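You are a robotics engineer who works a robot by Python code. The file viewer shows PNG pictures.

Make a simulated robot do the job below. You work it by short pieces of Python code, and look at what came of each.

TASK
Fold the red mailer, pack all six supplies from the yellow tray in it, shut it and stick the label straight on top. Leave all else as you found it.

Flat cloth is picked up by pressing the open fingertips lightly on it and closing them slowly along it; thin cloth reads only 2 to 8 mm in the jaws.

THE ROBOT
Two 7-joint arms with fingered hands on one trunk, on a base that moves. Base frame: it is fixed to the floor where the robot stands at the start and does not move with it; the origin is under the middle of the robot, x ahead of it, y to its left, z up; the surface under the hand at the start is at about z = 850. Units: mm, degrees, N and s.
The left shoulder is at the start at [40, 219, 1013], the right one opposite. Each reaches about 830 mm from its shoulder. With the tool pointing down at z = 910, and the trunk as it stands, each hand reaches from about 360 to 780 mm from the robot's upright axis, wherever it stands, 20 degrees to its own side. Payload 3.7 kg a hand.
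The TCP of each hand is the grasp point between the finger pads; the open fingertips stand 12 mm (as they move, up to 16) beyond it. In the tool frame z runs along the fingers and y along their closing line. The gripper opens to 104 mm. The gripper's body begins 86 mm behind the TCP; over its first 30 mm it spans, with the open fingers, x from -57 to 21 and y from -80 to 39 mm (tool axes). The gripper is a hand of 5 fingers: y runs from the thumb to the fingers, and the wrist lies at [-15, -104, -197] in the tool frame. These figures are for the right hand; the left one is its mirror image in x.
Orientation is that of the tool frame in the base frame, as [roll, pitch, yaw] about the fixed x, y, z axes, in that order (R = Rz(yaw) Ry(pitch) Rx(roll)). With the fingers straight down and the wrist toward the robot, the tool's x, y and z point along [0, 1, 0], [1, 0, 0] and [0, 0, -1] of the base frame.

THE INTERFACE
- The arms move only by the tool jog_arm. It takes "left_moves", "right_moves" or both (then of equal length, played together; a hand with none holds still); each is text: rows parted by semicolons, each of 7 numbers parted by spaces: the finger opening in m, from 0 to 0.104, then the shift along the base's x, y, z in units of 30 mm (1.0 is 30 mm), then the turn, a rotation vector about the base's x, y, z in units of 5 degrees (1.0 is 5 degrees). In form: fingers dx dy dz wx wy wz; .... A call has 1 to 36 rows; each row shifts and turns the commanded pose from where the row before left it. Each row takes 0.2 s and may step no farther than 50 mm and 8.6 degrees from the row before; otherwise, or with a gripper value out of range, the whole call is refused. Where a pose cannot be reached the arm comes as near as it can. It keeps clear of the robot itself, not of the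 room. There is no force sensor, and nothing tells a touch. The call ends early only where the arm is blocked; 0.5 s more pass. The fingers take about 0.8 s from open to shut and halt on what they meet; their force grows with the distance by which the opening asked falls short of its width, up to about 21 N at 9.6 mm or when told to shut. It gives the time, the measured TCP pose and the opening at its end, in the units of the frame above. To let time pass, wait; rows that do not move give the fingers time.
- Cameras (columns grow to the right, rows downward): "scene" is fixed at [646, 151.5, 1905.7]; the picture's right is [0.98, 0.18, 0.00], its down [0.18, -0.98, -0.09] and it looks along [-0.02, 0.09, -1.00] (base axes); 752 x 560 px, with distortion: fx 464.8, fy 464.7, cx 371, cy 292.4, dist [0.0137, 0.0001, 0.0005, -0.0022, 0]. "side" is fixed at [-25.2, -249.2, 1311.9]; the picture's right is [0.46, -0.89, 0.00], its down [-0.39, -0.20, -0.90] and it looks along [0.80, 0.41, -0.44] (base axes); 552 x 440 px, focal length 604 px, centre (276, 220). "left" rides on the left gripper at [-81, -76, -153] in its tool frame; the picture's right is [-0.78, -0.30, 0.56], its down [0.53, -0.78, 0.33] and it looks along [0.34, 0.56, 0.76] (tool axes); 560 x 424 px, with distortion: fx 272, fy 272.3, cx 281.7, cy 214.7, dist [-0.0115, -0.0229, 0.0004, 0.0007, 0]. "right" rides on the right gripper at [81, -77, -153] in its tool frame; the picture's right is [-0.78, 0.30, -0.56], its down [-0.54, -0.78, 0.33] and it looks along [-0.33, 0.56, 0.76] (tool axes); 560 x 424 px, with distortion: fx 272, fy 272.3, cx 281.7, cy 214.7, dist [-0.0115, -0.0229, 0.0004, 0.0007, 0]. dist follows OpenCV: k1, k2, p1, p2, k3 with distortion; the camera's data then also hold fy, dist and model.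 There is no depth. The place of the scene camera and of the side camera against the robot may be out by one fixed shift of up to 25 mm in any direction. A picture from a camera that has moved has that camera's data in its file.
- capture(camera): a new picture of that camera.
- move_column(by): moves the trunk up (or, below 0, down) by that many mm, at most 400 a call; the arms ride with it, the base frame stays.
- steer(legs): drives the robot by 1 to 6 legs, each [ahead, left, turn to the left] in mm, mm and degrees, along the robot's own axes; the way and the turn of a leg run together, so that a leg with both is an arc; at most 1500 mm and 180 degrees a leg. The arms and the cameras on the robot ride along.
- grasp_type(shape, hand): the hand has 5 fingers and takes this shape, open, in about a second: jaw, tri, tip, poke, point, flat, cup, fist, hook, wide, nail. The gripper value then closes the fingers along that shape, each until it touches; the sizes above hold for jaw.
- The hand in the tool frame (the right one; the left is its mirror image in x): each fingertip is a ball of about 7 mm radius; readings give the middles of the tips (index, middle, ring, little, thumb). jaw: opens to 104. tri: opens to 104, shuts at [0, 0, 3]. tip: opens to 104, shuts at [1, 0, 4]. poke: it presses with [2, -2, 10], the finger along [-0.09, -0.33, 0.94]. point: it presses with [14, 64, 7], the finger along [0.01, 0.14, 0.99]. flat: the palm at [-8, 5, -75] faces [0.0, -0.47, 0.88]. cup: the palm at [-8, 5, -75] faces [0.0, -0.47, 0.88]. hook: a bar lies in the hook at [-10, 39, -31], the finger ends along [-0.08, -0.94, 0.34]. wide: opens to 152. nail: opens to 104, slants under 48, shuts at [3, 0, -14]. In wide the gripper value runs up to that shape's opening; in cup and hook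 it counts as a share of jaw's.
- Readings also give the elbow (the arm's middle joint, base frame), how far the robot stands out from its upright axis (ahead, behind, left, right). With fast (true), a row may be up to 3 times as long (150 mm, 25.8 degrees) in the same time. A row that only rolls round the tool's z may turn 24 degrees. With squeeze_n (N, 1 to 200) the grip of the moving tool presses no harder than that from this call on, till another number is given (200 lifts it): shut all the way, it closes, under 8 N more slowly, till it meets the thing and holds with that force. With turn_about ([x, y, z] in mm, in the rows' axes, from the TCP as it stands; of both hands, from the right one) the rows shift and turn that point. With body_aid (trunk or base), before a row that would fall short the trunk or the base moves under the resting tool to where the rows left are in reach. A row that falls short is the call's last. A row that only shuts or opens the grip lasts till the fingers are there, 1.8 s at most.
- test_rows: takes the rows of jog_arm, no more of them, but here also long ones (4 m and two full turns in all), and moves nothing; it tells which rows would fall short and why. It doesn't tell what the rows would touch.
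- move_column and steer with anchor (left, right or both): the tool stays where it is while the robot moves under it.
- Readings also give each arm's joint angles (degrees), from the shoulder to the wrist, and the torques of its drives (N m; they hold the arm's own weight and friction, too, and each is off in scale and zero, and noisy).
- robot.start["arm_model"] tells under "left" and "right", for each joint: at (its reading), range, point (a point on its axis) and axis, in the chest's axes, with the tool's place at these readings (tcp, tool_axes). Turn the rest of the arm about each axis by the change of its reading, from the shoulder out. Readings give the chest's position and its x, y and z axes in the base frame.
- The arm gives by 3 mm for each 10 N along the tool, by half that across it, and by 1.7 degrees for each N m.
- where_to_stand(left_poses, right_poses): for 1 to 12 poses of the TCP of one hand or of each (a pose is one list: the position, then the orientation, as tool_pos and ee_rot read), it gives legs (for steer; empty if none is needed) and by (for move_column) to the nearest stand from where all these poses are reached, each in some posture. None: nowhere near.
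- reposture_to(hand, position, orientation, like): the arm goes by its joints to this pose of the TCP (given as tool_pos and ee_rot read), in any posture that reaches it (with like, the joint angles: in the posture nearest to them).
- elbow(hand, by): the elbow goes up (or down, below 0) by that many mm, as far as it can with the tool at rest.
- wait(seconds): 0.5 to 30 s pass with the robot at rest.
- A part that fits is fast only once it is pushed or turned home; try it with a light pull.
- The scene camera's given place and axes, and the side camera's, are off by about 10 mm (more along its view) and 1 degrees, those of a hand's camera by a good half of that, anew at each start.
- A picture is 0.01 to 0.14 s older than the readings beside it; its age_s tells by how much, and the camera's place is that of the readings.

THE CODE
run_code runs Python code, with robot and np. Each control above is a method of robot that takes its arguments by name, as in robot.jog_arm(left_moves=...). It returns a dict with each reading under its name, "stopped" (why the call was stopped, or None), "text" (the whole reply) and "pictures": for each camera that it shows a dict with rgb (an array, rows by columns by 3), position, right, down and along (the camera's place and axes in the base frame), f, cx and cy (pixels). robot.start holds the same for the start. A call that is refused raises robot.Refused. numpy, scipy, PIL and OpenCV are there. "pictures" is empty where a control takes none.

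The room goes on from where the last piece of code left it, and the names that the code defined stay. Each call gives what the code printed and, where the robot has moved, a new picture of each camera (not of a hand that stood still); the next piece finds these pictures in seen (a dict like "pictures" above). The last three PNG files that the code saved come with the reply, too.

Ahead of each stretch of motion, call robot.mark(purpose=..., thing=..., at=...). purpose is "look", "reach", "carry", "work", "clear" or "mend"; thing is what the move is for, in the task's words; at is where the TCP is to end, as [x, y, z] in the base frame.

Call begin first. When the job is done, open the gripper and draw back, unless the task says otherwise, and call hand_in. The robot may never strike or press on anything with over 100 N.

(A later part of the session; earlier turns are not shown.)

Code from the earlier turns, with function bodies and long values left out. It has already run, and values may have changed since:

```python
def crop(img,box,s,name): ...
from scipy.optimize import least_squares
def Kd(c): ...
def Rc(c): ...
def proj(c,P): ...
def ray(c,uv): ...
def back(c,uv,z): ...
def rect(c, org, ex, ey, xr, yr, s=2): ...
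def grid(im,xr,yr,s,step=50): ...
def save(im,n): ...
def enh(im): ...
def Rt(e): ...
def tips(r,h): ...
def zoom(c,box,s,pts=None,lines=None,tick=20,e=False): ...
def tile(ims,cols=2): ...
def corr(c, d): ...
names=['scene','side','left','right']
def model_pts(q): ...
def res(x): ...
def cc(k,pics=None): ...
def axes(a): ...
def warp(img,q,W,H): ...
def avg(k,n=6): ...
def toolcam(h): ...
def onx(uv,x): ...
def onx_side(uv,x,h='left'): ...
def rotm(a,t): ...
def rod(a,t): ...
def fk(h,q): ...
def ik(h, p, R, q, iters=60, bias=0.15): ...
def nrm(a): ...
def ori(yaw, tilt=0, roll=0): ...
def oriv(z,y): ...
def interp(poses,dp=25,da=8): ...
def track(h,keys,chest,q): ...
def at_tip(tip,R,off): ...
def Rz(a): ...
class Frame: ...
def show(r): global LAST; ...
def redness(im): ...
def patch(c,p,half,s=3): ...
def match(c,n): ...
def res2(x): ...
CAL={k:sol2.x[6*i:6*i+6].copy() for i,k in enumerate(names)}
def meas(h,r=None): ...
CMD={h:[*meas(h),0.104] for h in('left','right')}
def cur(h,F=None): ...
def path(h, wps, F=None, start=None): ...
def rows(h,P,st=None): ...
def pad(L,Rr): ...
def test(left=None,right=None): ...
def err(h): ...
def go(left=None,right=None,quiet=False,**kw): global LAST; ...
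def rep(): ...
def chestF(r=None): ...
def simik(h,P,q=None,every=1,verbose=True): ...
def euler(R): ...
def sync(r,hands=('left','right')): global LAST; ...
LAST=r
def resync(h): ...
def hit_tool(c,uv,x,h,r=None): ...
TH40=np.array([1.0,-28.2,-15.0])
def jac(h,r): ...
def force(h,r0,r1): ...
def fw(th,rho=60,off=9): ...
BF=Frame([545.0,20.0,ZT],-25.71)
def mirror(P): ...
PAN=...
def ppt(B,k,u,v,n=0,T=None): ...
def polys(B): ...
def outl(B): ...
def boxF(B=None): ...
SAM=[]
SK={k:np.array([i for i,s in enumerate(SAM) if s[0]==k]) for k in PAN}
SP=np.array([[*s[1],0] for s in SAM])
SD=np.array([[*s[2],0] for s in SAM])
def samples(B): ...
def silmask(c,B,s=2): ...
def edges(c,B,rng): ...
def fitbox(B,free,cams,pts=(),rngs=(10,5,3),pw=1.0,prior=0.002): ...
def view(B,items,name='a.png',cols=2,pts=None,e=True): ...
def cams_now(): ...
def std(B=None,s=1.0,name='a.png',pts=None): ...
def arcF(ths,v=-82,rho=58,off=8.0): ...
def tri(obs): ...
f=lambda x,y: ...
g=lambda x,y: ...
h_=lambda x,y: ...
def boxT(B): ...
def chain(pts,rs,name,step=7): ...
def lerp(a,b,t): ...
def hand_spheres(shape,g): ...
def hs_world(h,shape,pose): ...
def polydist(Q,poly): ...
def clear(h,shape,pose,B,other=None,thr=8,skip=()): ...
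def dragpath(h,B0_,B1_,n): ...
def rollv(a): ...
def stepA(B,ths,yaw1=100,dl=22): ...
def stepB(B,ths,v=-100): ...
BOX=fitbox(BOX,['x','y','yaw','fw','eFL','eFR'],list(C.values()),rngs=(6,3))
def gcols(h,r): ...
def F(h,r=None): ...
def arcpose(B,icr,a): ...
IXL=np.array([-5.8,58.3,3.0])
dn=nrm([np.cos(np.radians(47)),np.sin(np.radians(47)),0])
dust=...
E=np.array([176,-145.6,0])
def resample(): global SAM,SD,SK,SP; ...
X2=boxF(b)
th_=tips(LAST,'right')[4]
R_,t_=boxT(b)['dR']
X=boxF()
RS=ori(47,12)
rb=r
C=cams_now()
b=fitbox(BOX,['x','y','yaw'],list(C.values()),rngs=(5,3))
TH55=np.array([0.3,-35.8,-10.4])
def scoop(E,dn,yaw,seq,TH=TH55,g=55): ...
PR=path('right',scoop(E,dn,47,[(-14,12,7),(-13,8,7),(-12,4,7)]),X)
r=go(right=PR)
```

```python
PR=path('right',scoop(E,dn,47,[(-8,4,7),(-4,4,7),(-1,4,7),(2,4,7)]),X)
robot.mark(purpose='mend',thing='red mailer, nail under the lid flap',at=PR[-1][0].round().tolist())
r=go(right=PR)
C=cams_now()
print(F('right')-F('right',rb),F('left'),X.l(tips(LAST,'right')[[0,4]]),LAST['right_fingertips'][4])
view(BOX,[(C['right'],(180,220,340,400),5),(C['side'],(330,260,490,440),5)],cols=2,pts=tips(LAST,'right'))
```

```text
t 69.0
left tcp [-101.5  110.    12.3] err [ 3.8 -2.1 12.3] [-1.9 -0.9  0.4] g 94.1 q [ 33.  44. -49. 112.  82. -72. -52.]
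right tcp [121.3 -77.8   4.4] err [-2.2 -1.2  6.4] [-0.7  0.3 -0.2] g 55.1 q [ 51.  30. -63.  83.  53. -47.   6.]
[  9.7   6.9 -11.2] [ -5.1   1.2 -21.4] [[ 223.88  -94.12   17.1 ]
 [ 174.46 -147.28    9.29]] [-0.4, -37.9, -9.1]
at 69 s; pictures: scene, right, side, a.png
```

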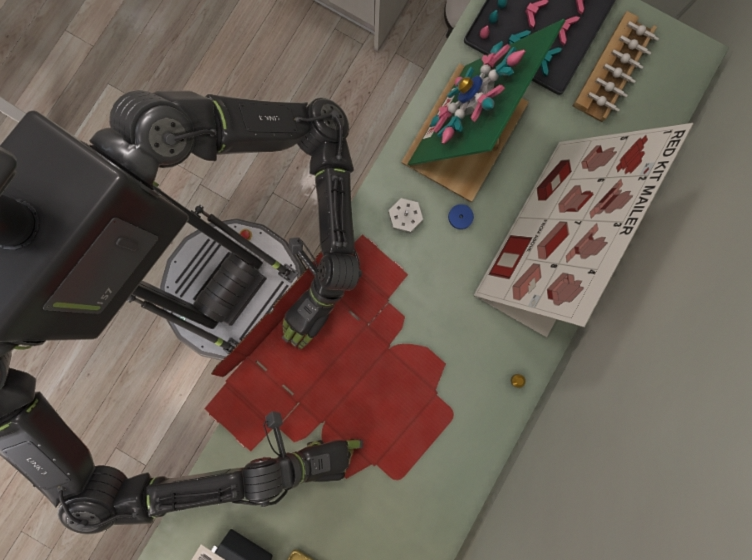

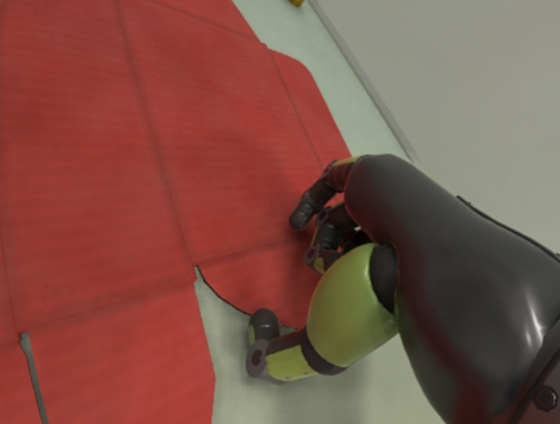

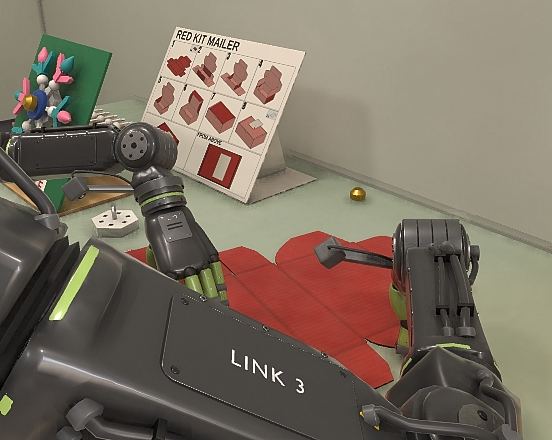

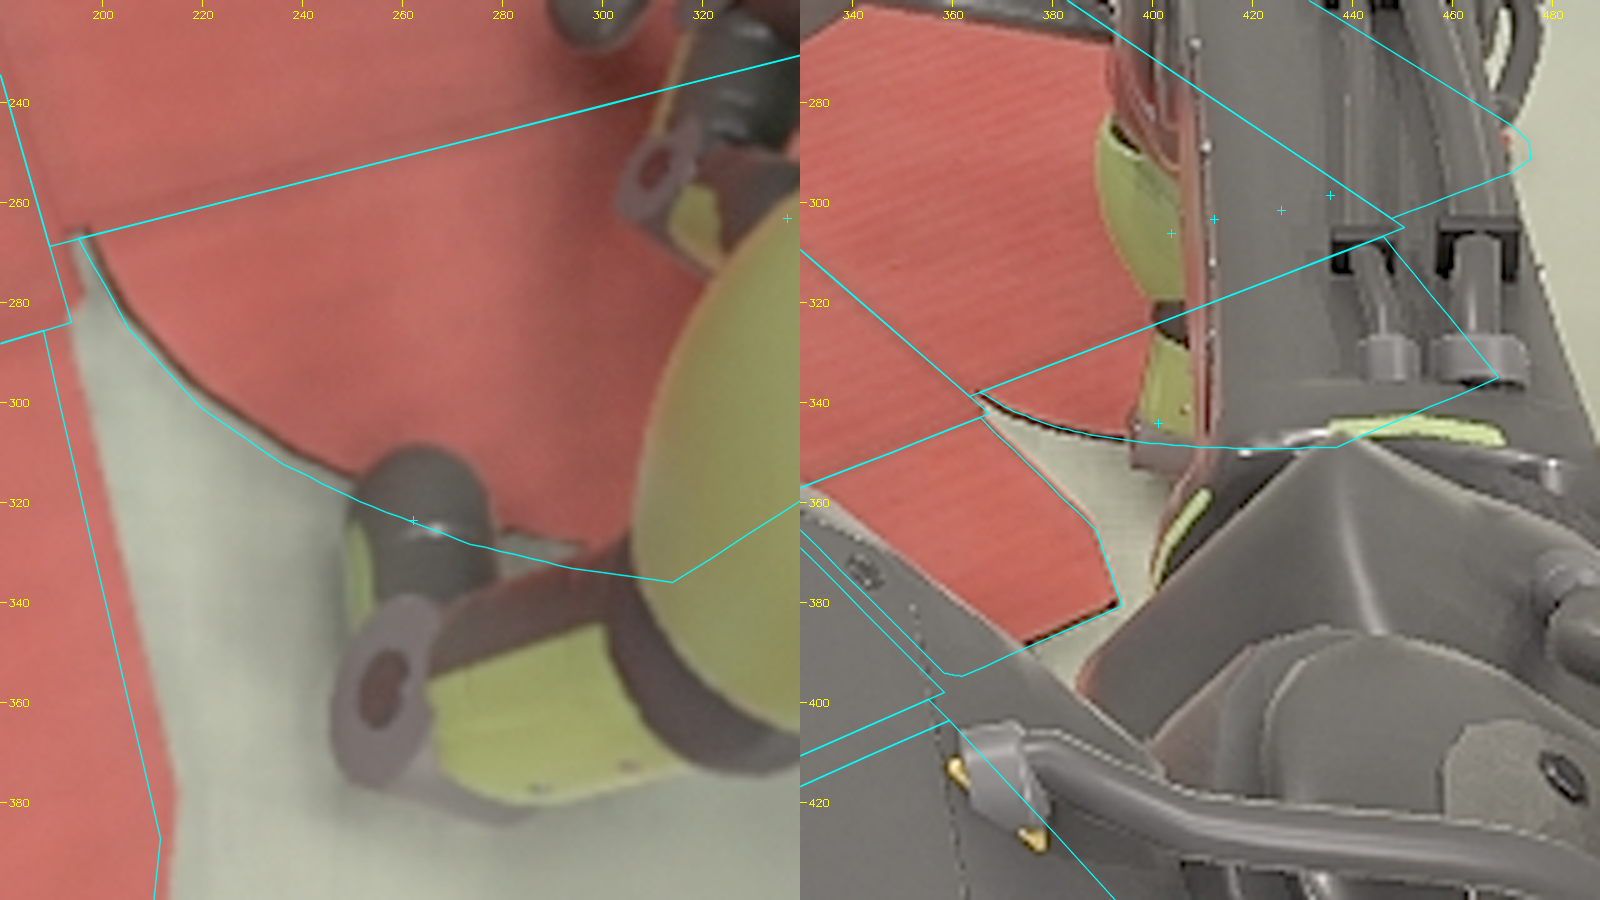

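```python
N55=np.array([0.3,-31.9,-1.1])
PR=path('right',scoop(E,dn,47,[(6,-2,14),(5.5,2,22),(7,8,30),(10,16,38),(15,25,44),(21,33,47),(26,38,47)],TH=N55),X)
t=test(right=PR)
r=go(right=PR)
C=cams_now()
print(F('right')-F('right',rb),F('left'),X.l(tips(LAST,'right')[[0,4]]),LAST['right_fingertips'][4])
view(BOX,[(C['right'],(100,150,400,424),2.9),(C['side'],(250,180,552,440),2.9)],cols=2,pts=tips(LAST,'right'))
```

```text
7 rows: every row is in reach
right fingertips at the last pose, as now bent (base frame): [[649.0, -95.0, 942.0], [598.0, -118.0, 940.0], [595.0, -135.0, 943.0], [592.0, -147.0, 947.0], [601.0, -108.0, 891.0]]
t 73.7
left tcp [-102.2  111.5   12.2] err [ 3.1 -0.6 12.2] [-1.5 -0.7  1.2] g 93.7 q [ 33.  44. -49. 112.  82. -72. -51.]
right tcp [131.  -68.9  59.7] err [ 0.   1.4 -0.9] [-0.2  0.1  0. ] g 54.6 q [ 34.  37. -55.  90.  43.  -1.   6.]
[-5.6 -3.6  4.3] [ -3.3   0.4 -22.8] [[ 221.19  -96.14   91.38]
 [ 187.31 -131.89   40.1 ]] [0.4, -36.0, -9.7]
at 74 s; pictures: scene, right, side, a.png
```

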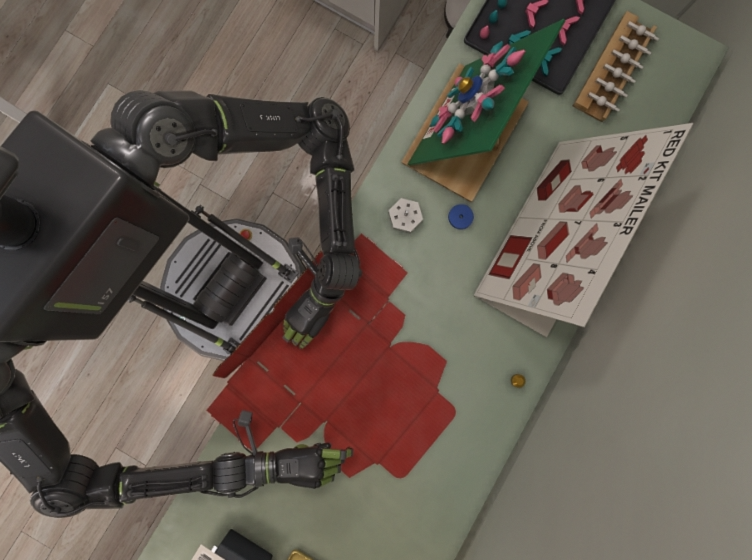

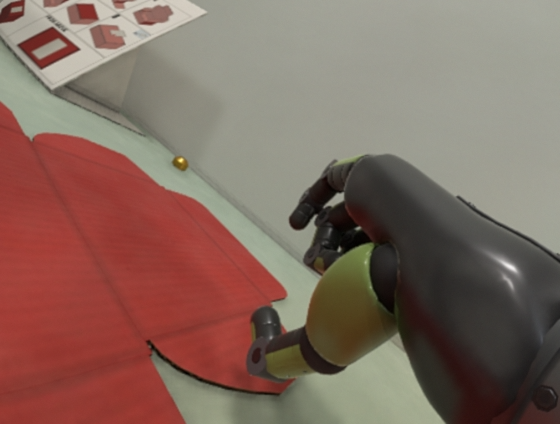

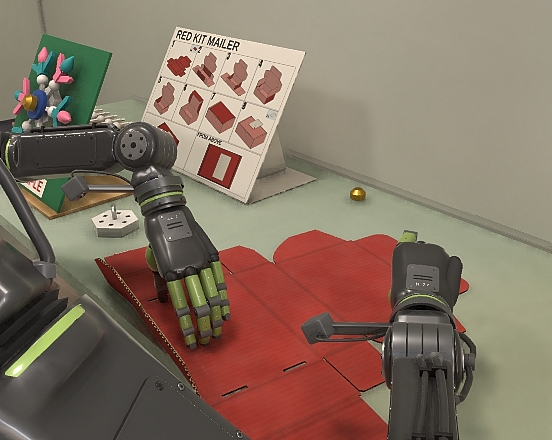

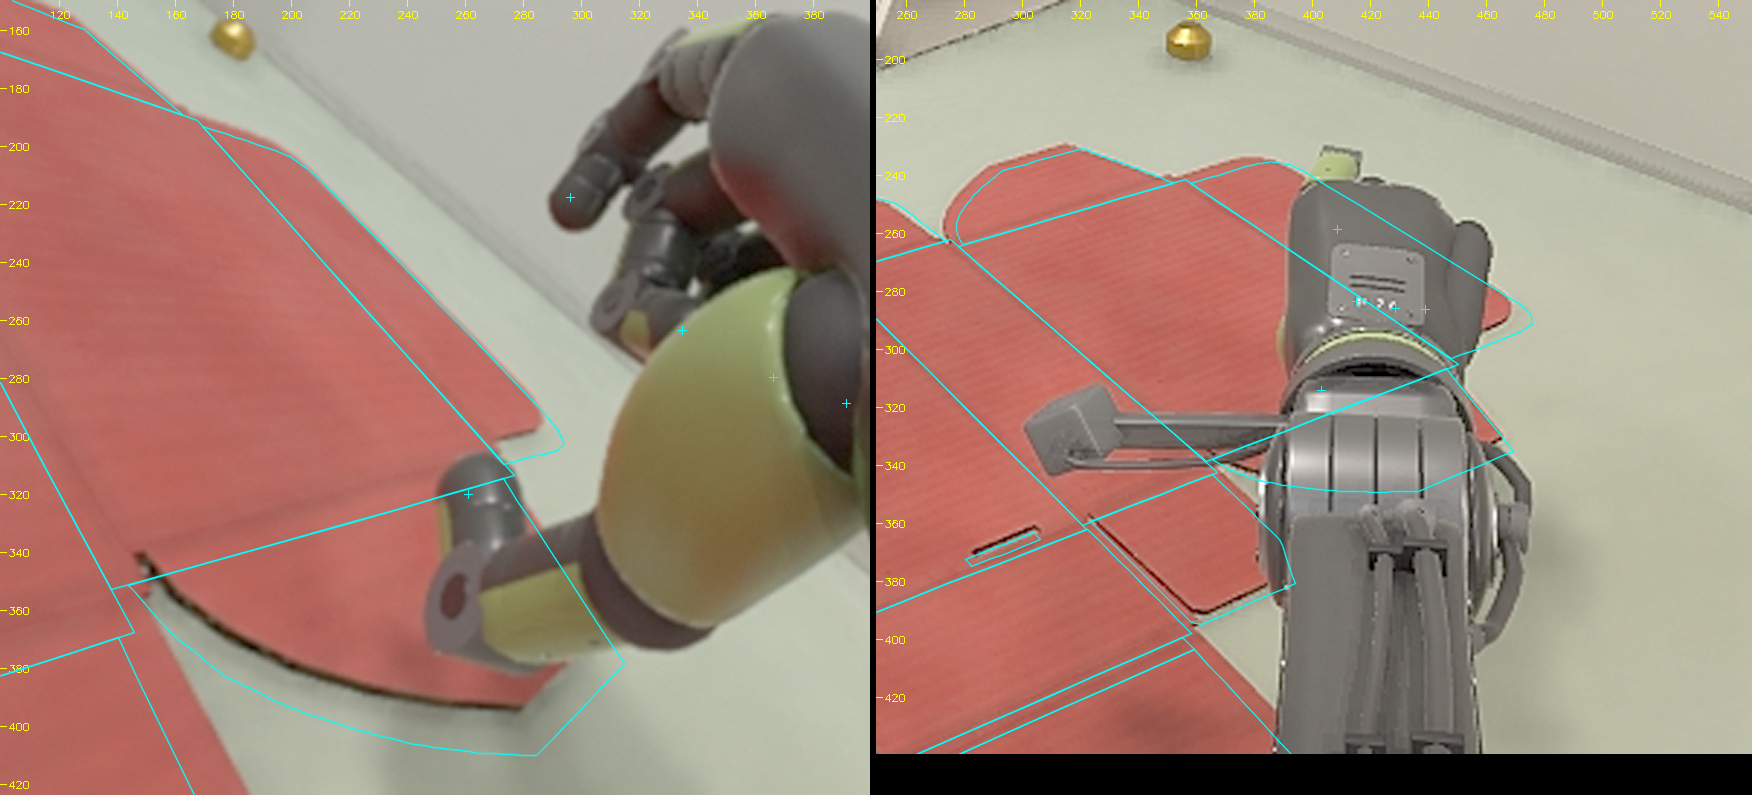

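```python
C={k:corr(avg(k,3),CAL[k]) for k in names}
b=dict(BOX);b.update(yaw=-5,x=-63)
b=fitbox(b,['x','y','yaw'],[C['scene']],rngs=(8,4,3))
b=fitbox(b,['x','y','yaw'],list(C.values()),rngs=(4,3))
cr=C['right']
def nearest_fit(b,k,cams_pts,free):
    # fit angles so that given image points lie on the outline of panel k (top face)
    def f(x):
        bb=dict(b);bb.update(zip(free,x));T=boxT(bb);r=[]
        for c,kk,pp,n in cams_pts:
            P=np.array(PAN[kk][1],float);P=np.vstack([P,P[:1]]);Q=np.concatenate([np.linspace(P[i],P[i+1],40) for i in range(len(P)-1)])
            uv=proj(c,np.c_[Q,np.full(len(Q),n)]@T[kk][0].T+T[kk][1]);uv=uv[np.isfinite(uv).all(1)]
            for p in pp: r.append(np.linalg.norm(uv-p,axis=1).min())
        return np.array(r)
    s=least_squares(f,[b[k] for k in free],diff_step=None,x_scale=1.0,method='trf');print(dict(zip(free,s.x.round(1))),s.fun.round(1));bb=dict(b);bb.update(zip(free,s.x));return bb
for a in (0,5,10):
    bb=dict(b);bb['dR']=a;print(a,proj(cr,ppt(bb,'dR',269.2,-169.2,0)),proj(cr,ppt(bb,'dR',213.5,-169.2,0)),proj(C['side'],ppt(bb,'dR',269.2,-169.2,0)))
b['dR']=6
view(b,[(C['right'],(130,280,330,424),4.5),(C['scene'],(290,400,410,500),6.5)],cols=2)
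save(zoom(cr,(130,280,330,424),6,e=True),'b.png')
```

```text
{'x': (-63.9, 0.2), 'y': (65.5, 0.3), 'yaw': (-4.8, 0.1)} n [220] med 0.2
{'x': (-63.9, 0.2), 'y': (65.4, 0.2), 'yaw': (-4.8, 0.1)} n [220, 101, 45, 80] med 0.26
0 [307.21 365.23] [278.5  393.93] [466.13 329.47]
5 [311.17 360.14] [283.55 387.49] [466.56 325.96]
10 [314.69 354.58] [288.05 380.4 ] [466.72 322.27]
at 77 s; pictures: a.png, b.png
```

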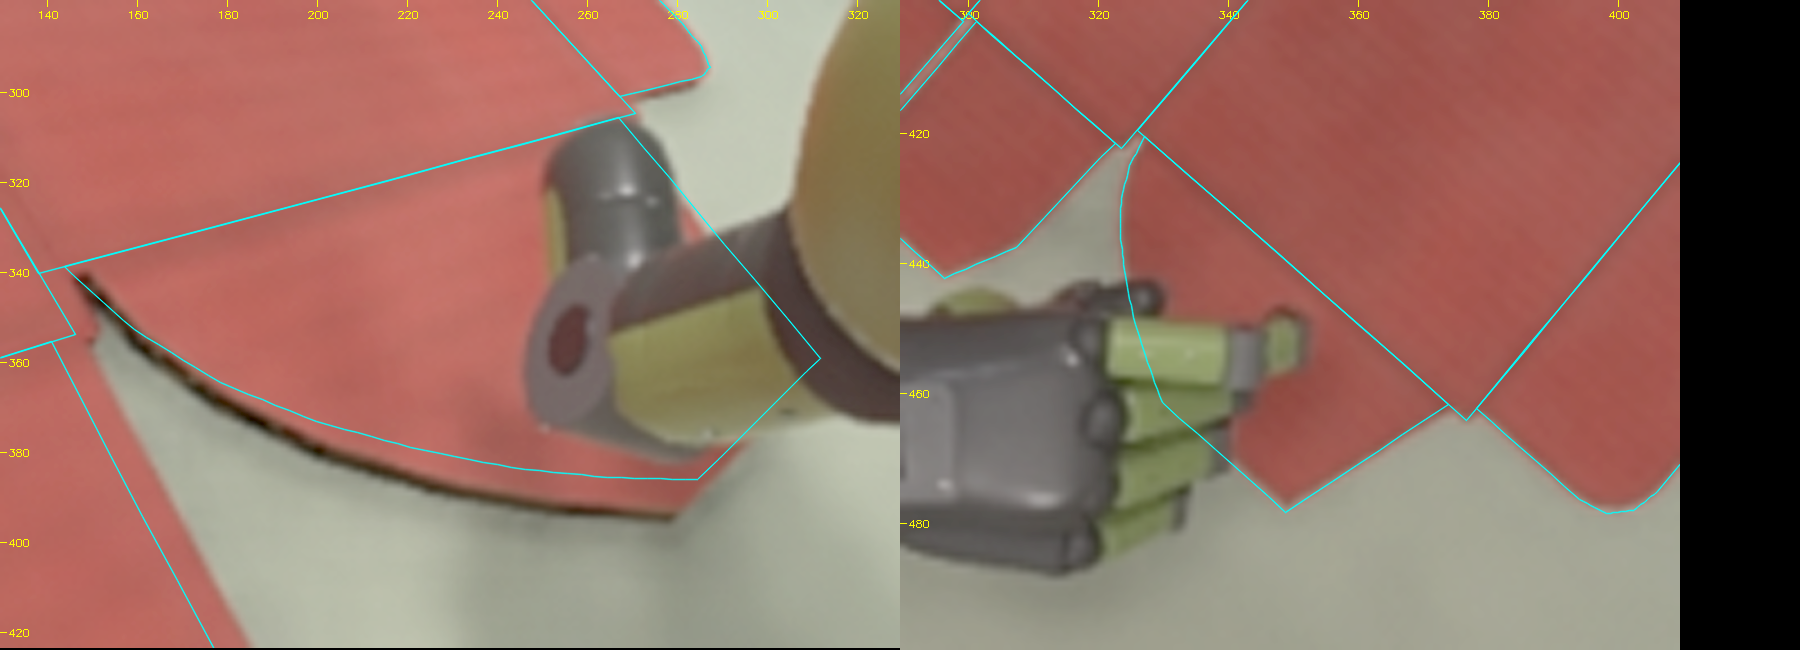

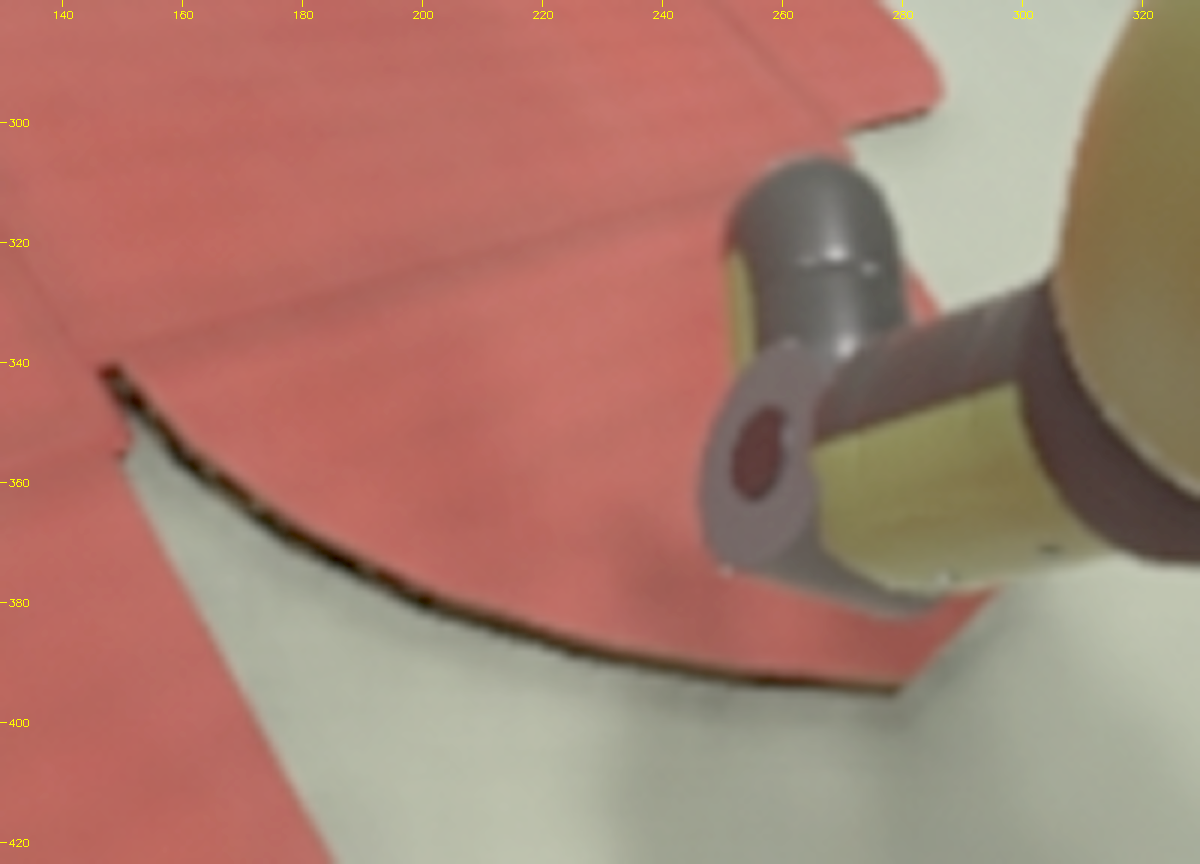

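```python
BOX.update(x=b['x'],y=b['y'],yaw=b['yaw'],dR=0);X=boxF()
cl=C['left']
print('edge from left cam',BF.l(back(cl,[(400,300),(480,360),(545,415)],850)))
e1,e2=BF.w([-133.5+0.107*100,-100,0]),BF.w([-133.5-0.107*200,200,0])
view(None,[(cl,(280,180,560,424),3),(C['scene'],(180,230,380,470),3)],pts=np.linspace(BF.w([-133.5+32.1,-300,0]),BF.w([-133.5-42.8,400,0]),29))
print(X.l(e1),X.l(e2))
```

```text
edge from left cam [[-150.55  179.76    0.  ]
 [-163.42  217.89    0.  ]
 [-170.88  245.92    0.  ]]
[ -44.95 -169.74    0.  ] [-101.95  126.54    0.  ]
at 77 s; pictures: a.png
```

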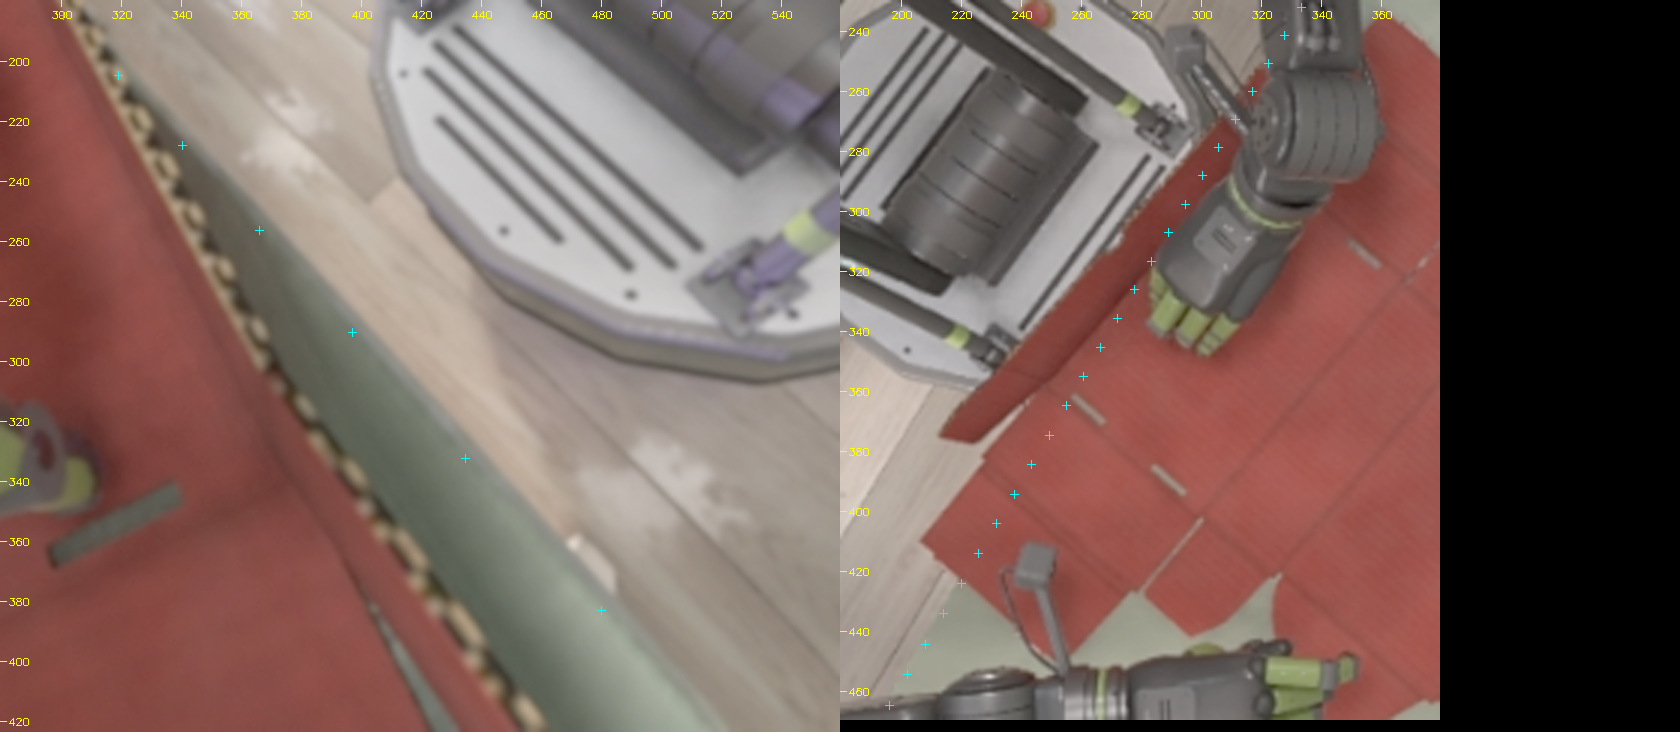

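```python
pl=cur('left',X)[0]
Rtow=ori(-88,-1.5,0);Rtow=rollv(5)@Rtow
def lt(u,v,w): return at_tip([u,v,w],Rtow,IXL)
PL=path('left',[(pl+[0,0,22],None,None,22),(lt(-62,-88,17),Rtow,104,26),(lt(-72,-92,16),None,104,10),(lt(-98,-90,16),None,104,9)],X)
BT=dict(BOX);q=BF.l(X.w([-26,2,0]));BT.update(x=q[0],y=q[1],yaw=BOX['yaw']-2);XT=boxF(BT)
RW=ori(74,38)
PR=path('right',[(X.l(XT.w(at_tip([172,-178,40],RW,TH40))),X.R.T@XT.R@RW,40,12)],X)
print(X.l(PL[-1][0]),clear('left','jaw',PL[-1],BT),clear('right','nail',PR[-1],BT))
t=test(left=PL,right=PR);assert 'every row is in reach' in t
robot.mark(purpose='mend',thing='red mailer, tow its front over the table edge',at=PL[-1][0].round().tolist())
r=go(left=PL,right=PR)
C=cams_now()
b=fitbox(BT,['x','y','yaw'],[C['scene']],rngs=(10,5,3))
b=fitbox(b,['x','y','yaw','fw'],list(C.values()),rngs=(4,3))
BOX.update(x=b['x'],y=b['y'],yaw=b['yaw']);X=boxF()
print(X.l(tips(LAST,'left')),X.l(e1),X.l(e2),F('left'));rL=r
```

```text
[-94.64 -31.63  20.84] {'base': (5, 'ixtip'), 'fw': (1, 'thtip')} {}
9 rows: every row is in reach
left fingertips at the last pose, as now bent (base frame): [[386.0, 80.0, 867.0], [400.0, 71.0, 867.0], [414.0, 62.0, 873.0], [427.0, 58.0, 893.0], [445.0, 178.0, 872.0]]
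right fingertips at the last pose, as now bent (base frame): [[584.0, -85.0, 924.0], [550.0, -128.0, 930.0], [555.0, -145.0, 935.0], [558.0, -156.0, 940.0], [542.0, -122.0, 882.0]]
t 81.6
left tcp [-160.2   41.5   21. ] err [ 0.6 -0.2  0.2] [ 0.1  0.4 -0.1] g 94.7 q [ 30.  38. -56. 128.  58. -72. -26.]
right tcp [ 72.1 -97.7  45.1] err [-1.2  1.2 -0.4] [-0.1 -0.1  0.1] g 41.6 q [  77.   46. -116.   83.   29.   31.   43.]
{'x': (-86.6, 0.2), 'y': (67.9, 0.3), 'yaw': (-6.1, 0.1)} n [230] med 0.15
{'x': (-86.3, 0.1), 'y': (68.0, 0.2), 'yaw': (-6.1, 0.0), 'fw': (73.1, 0.6)} n [230, 42, 70, 133] med 0.26
[[-72.93 -92.43  15.82]
 [-56.51 -92.39  16.52]
 [-39.16 -92.52  22.  ]
 [-25.61 -88.03  42.77]
 [-74.22  25.41  20.94]] [ -18.48 -170.96    0.  ] [-82.28 123.93   0.  ] [ 0.2 -2.7 -1.5]
at 82 s; pictures: scene, right, left, side
```

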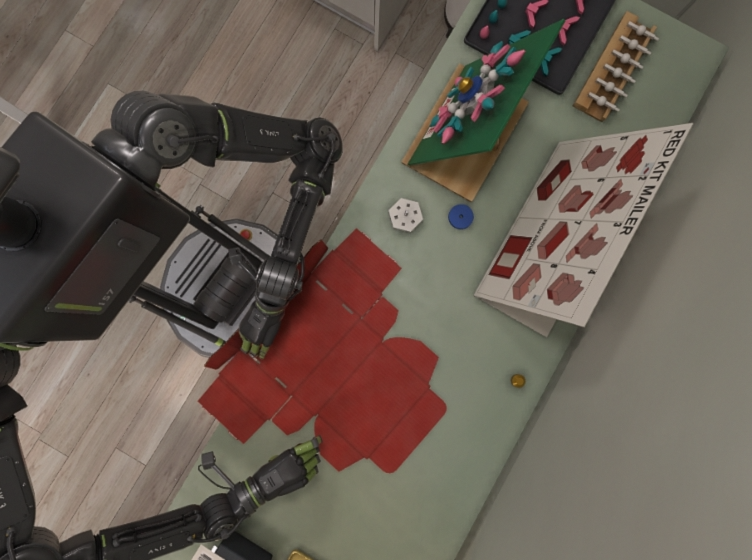

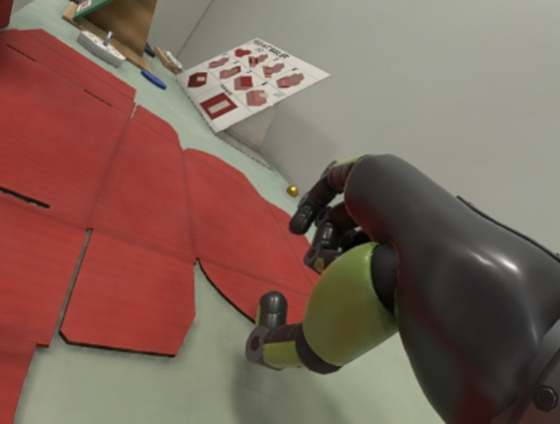

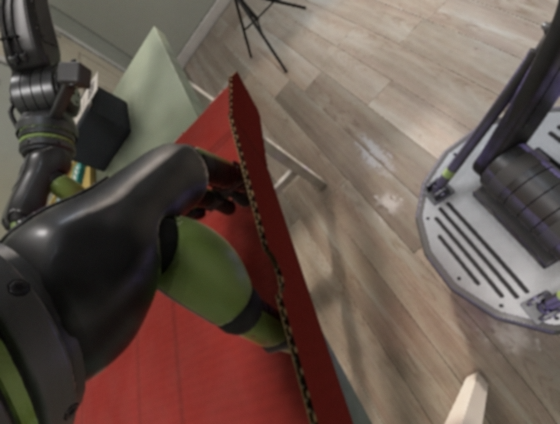

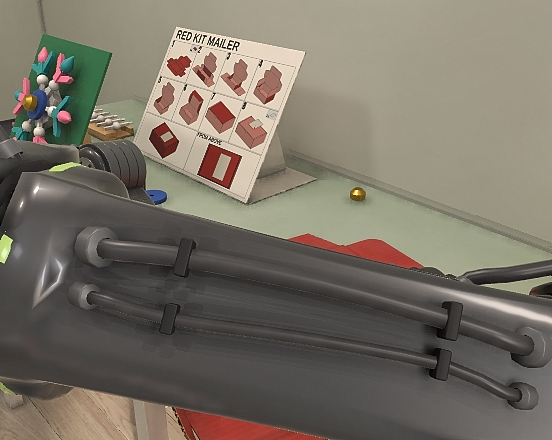

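```python
ea,eb=BF.w([-135+0.107*100,-100,0]),BF.w([-135-0.107*200,200,0]);ed=nrm(ea-eb)   # rotation about ed lowers the front
p0,R0_,g0=CMD['left'];p0=p0+X.R@np.array([2.5,0,-5.5])
def tilted(a): M=rod(ed,np.radians(a));return (ea+M@(p0-ea),M@R0_,g0)
PL=[tilted(a) for a in (0,3,7,11,15)]
print([X.l(p[0]+p[1]@IXL).round(1) for p in PL])
t=test(left=PL);assert 'every row is in reach' in t
robot.mark(purpose='work',thing='red mailer, tip the lid end up',at=PL[-1][0].round().tolist())
r=go(left=PL)
C=cams_now();print(F('left')-F('left',rL),X.l(tips(LAST,'left')))
```

```text
[array([-70.9, -92.5,  10.5]), array([-71.3, -92.6,   8.8]), array([-71.9, -92.7,   6.4]), array([-72.2, -92.8,   4. ]), array([-72.4, -92.8,   1.6])]
5 rows: every row is in reach
left fingertips at the last pose, as now bent (base frame): [[386.0, 79.0, 852.0], [400.0, 70.0, 857.0], [413.0, 62.0, 866.0], [420.0, 60.0, 890.0], [445.0, 181.0, 863.0]]
t 85.4
left tcp [-160.9   41.5   12.2] err [0.7 0.3 2.2] [-0.5 -0.2  0.4] g 94.7 q [ 24.  40. -61. 135.  36. -68. -24.]
right tcp [ 72.2 -97.6  45.1] err [-1.1  1.3 -0.4] [-0.1 -0.1  0.1] g 41.6 q [  77.   46. -116.   83.   29.   31.   43.]
[-0.9  1.3 -4.1] [[-71.15 -93.96   4.49]
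 [-55.64 -92.18   9.04]
 [-40.34 -92.49  18.89]
 [-32.81 -88.93  42.67]
 [-75.8   25.21  13.86]]
at 86 s; pictures: scene, left, side
```

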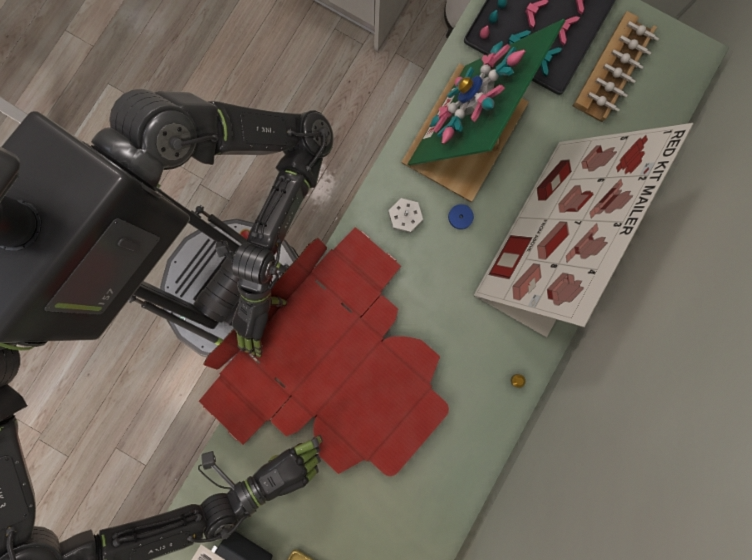

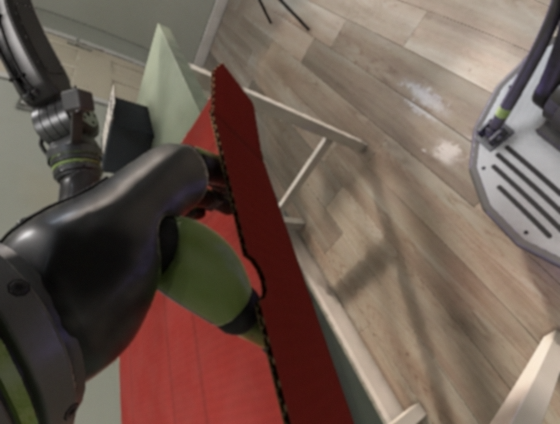

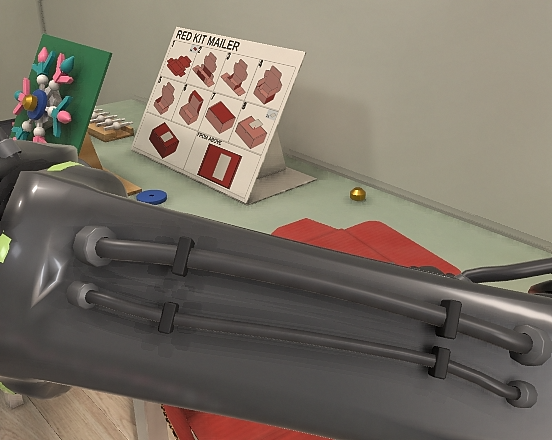

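```python
C=cams_now()
b=dict(BOX);b.update(ry=-10,rx=-2,z=10,bw=-5,lid=-3,fw=73)
b=fitbox(b,['x','y','yaw','z','rx','ry','bw','lid','tuck'],[C['scene'],C['right'],C['side']],rngs=(14,10,6,3),prior=0.2)
T=boxT(b);print([X.l(ppt(b,'dR',u,v,-1.5,T)).round(1) for u,v in[(160,-130),(173,-143),(186,-153),(213,-169)]],X.l(ppt(b,'eBR',135,-180,-1.5,T)),X.l(tips(LAST,'right')[[0,4]]))
view(b,[(C['right'],None,1.8),(C['scene'],(190,210,470,490),2.7)],pts=tips(LAST,'right'))
```

```text
{'x': (-88.9, 0.2), 'y': (68.0, 0.3), 'yaw': (-6.0, 0.1), 'z': (12.1, 0.6), 'rx': (2.3, 0.1), 'ry': (-11.3, 0.4), 'bw': (-2.2, 1.2), 'lid': (0.1, 1.0), 'tuck': (-2.3, 0.7)} n [178, 110, 67] med 0.21
[array([ 156.3, -129.8,   35.3]), array([ 169.2, -142.7,   36.9]), array([ 182.1, -152.7,   38.6]), array([ 209. , -168.6,   42.3])] [ 132.06 -179.82   29.38] [[ 177.66 -134.52   74.2 ]
 [ 164.82 -177.16   39.92]]
at 88 s; pictures: none, as the robot has not moved
```

```python
btilt=dict(b)
tgt=X.l(ppt(b,'dR',178,-133,-10));print(tgt)
PR=path('right',[(at_tip([167,-168,25],RW,TH40),RW,40,16),(at_tip(tgt,RW,TH40),RW,40,14)],X)
for P in PR: print(clear('right','nail',P,b))
t=test(right=PR);assert 'every row is in reach' in t
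robot.mark(purpose='reach',thing='red mailer, under the lid flap',at=PR[-1][0].round().tolist())
r=go(right=PR)
C=cams_now();view(b,[(C['right'],None,1.8)],cols=1,name='d.png',pts=tips(LAST,'right'))
```

```text
[ 175.42 -132.38   29.69]
{}
{}
{'dR': (7, 'thtip')}
{'dR': (2, 'thtip')}
{'dR': (1, 'th2')}
5 rows: every row is in reach
right fingertips at the last pose, as now bent (base frame): [[609.0, -55.0, 914.0], [582.0, -93.0, 920.0], [587.0, -110.0, 925.0], [591.0, -122.0, 929.0], [575.0, -85.0, 880.0]]
t 89.2
left tcp [-161.9   42.7   12.6] err [-0.2  1.6  2.6] [-0.4  0.   0.2] g 100.5 q [ 24.  40. -61. 135.  36. -68. -24.]
right tcp [ 86.2 -52.2  36.2] err [-0.7  1.3  1. ] [-0.2  0.1  0. ] g 41.3 q [  75.   39. -113.   79.   30.   28.   43.]
at 89 s; pictures: scene, right, left, side, d.png
```

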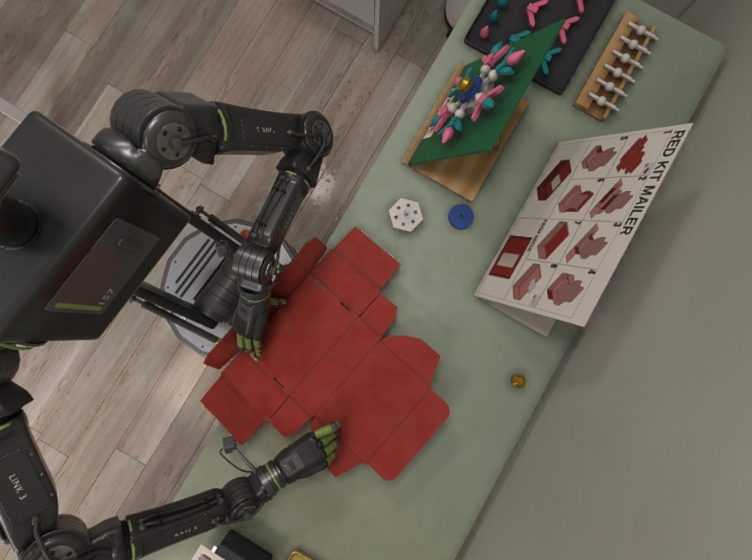

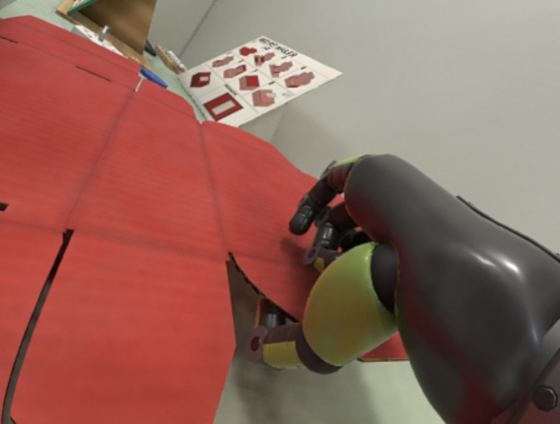

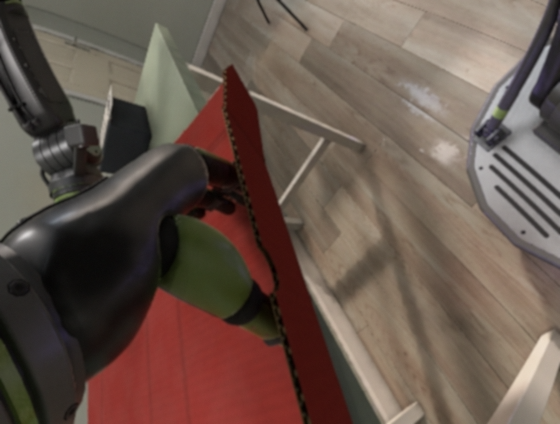

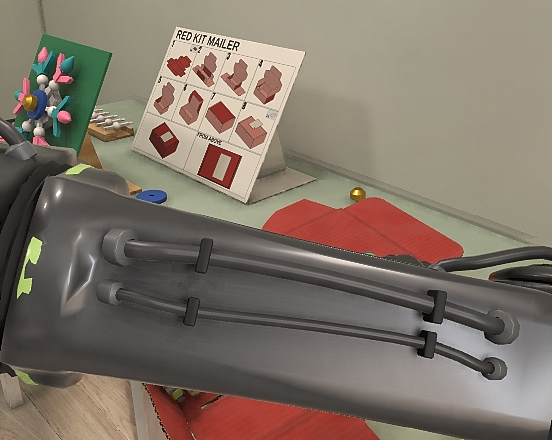

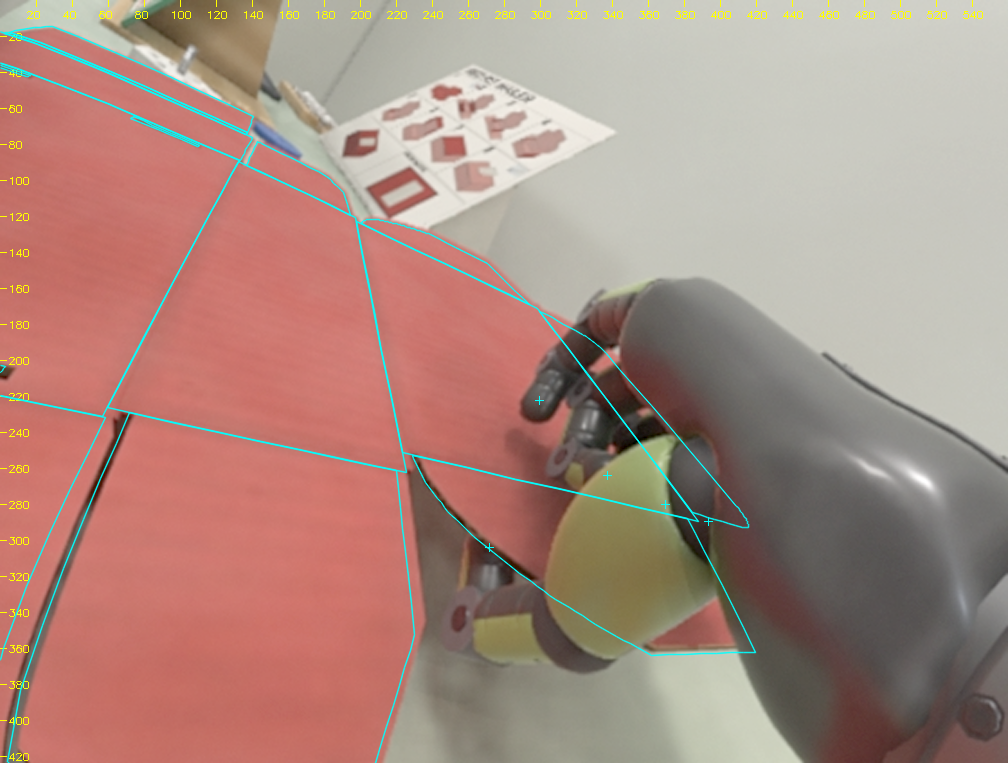

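```python
b=fitbox(btilt,['x','y','yaw','z','rx','ry','bw','lid'],[C['scene'],C['right'],C['side']],rngs=(6,3),prior=0.3)
BOX.update(x=b['x']+1.5,y=b['y'],yaw=b['yaw']);X=boxF()
RH=rollv(20)@ori(-90)
pl=cur('left',X)[0]
def lh(u,v,w): return at_tip([u,v,w],RH,IXL)
PL=path('left',[(pl+[1,0,8],None,None,5),(pl+[6,0,20],None,None,14),(lh(-22,-8,34),RH,104,24),(lh(-22,-8,16),None,None,7),(lh(-22,-8,0),None,None,5.5)],X)
for P in PL: print(clear('left','jaw',P,b,thr=3),end=' ')
print(X.l(PL[-1][0]+PL[-1][1]@np.array([0,-58.5,2.3])))
t=test(left=PL);assert 'every row is in reach' in t
robot.mark(purpose='reach',thing='red mailer, hold the floor panel',at=PL[-1][0].round().tolist())
r=go(left=PL)
C=cams_now();print(F('left'),X.l(tips(LAST,'left')))
b=dict(BOX);b.update(bw=18,lid=3,dR=5)
b=fitbox(b,['x','y','yaw','bw','lid','dR'],list(C.values()),rngs=(12,8,5,3),prior=0.1)
def inpanel(b,k,p): R_,t_=boxT(b)[k];return ((p-t_)@R_).round(1)
print(inpanel(b,'dR',tips(LAST,'right')[4]))
view(b,[(C['right'],None,1.6),(C['scene'],(190,210,470,490),2.4)],name='d.png',pts=tips(LAST,'right'))
```

```text
{'x': (-88.9, 0.2), 'y': (68.2, 0.3), 'yaw': (-6.0, 0.1), 'z': (12.4, 0.4), 'rx': (2.2, 0.1), 'ry': (-11.8, 0.3), 'bw': (-1.7, 0.9), 'lid': (-0.5, 0.7)} n [172, 105, 64] med 0.27
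{'base': (0, 'ixtip'), 'fw': (1, 'ixtip')} {} {} {} {} {} {} {} {} {'base': (0, 'thtip')} {'base': (-6, 'thtip'), 'oL': (1, 'thtip')} {'base': (-7, 'ixtip'), 'oL': (1, 'thtip')} {'base': (-8, 'th2'), 'oL': (3, 'th2'), 'table': (-2, 'ixtip')} {'base': (-9, 'th2'), 'table': (-8, 'ixtip')} [-16.79 108.8    2.64]
14 rows: every row is in reach
left fingertips at the last pose, as now bent (base frame): [[476.0, 130.0, 850.0], [486.0, 115.0, 857.0], [498.0, 107.0, 865.0], [506.0, 106.0, 888.0], [539.0, 223.0, 854.0]]
t 92.5
left tcp [-99.5 120.   12.6] err [ 0.1 -0.1  7.8] [-0.6 -0.2  0. ] g 102.7 q [ 27.  55. -53. 125.  66. -52. -50.]
right tcp [ 85.6 -51.9  36.7] err [-1.3  1.6  1.5] [ 0.1 -0.1  0. ] g 42.1 q [  74.   39. -113.   79.   30.   28.   42.]
[  2.2  -2.7 -14. ] [[-20.04  -7.53   9.  ]
 [ -6.8   -8.97  14.44]
 [  8.96  -9.68  23.16]
 [ 16.63  -5.24  46.75]
 [-16.64 111.2   11.46]]
{'x': (-86.3, 0.2), 'y': (67.5, 0.3), 'yaw': (-5.6, 0.1), 'bw': (22.0, 0.5), 'lid': (-5.2, 0.7), 'dR': (6.6, 0.6)} n [150, 66, 101, 74] med 0.62
[ 175.3 -131.3   -8.6]
at 92 s; pictures: scene, left, side, d.png
```

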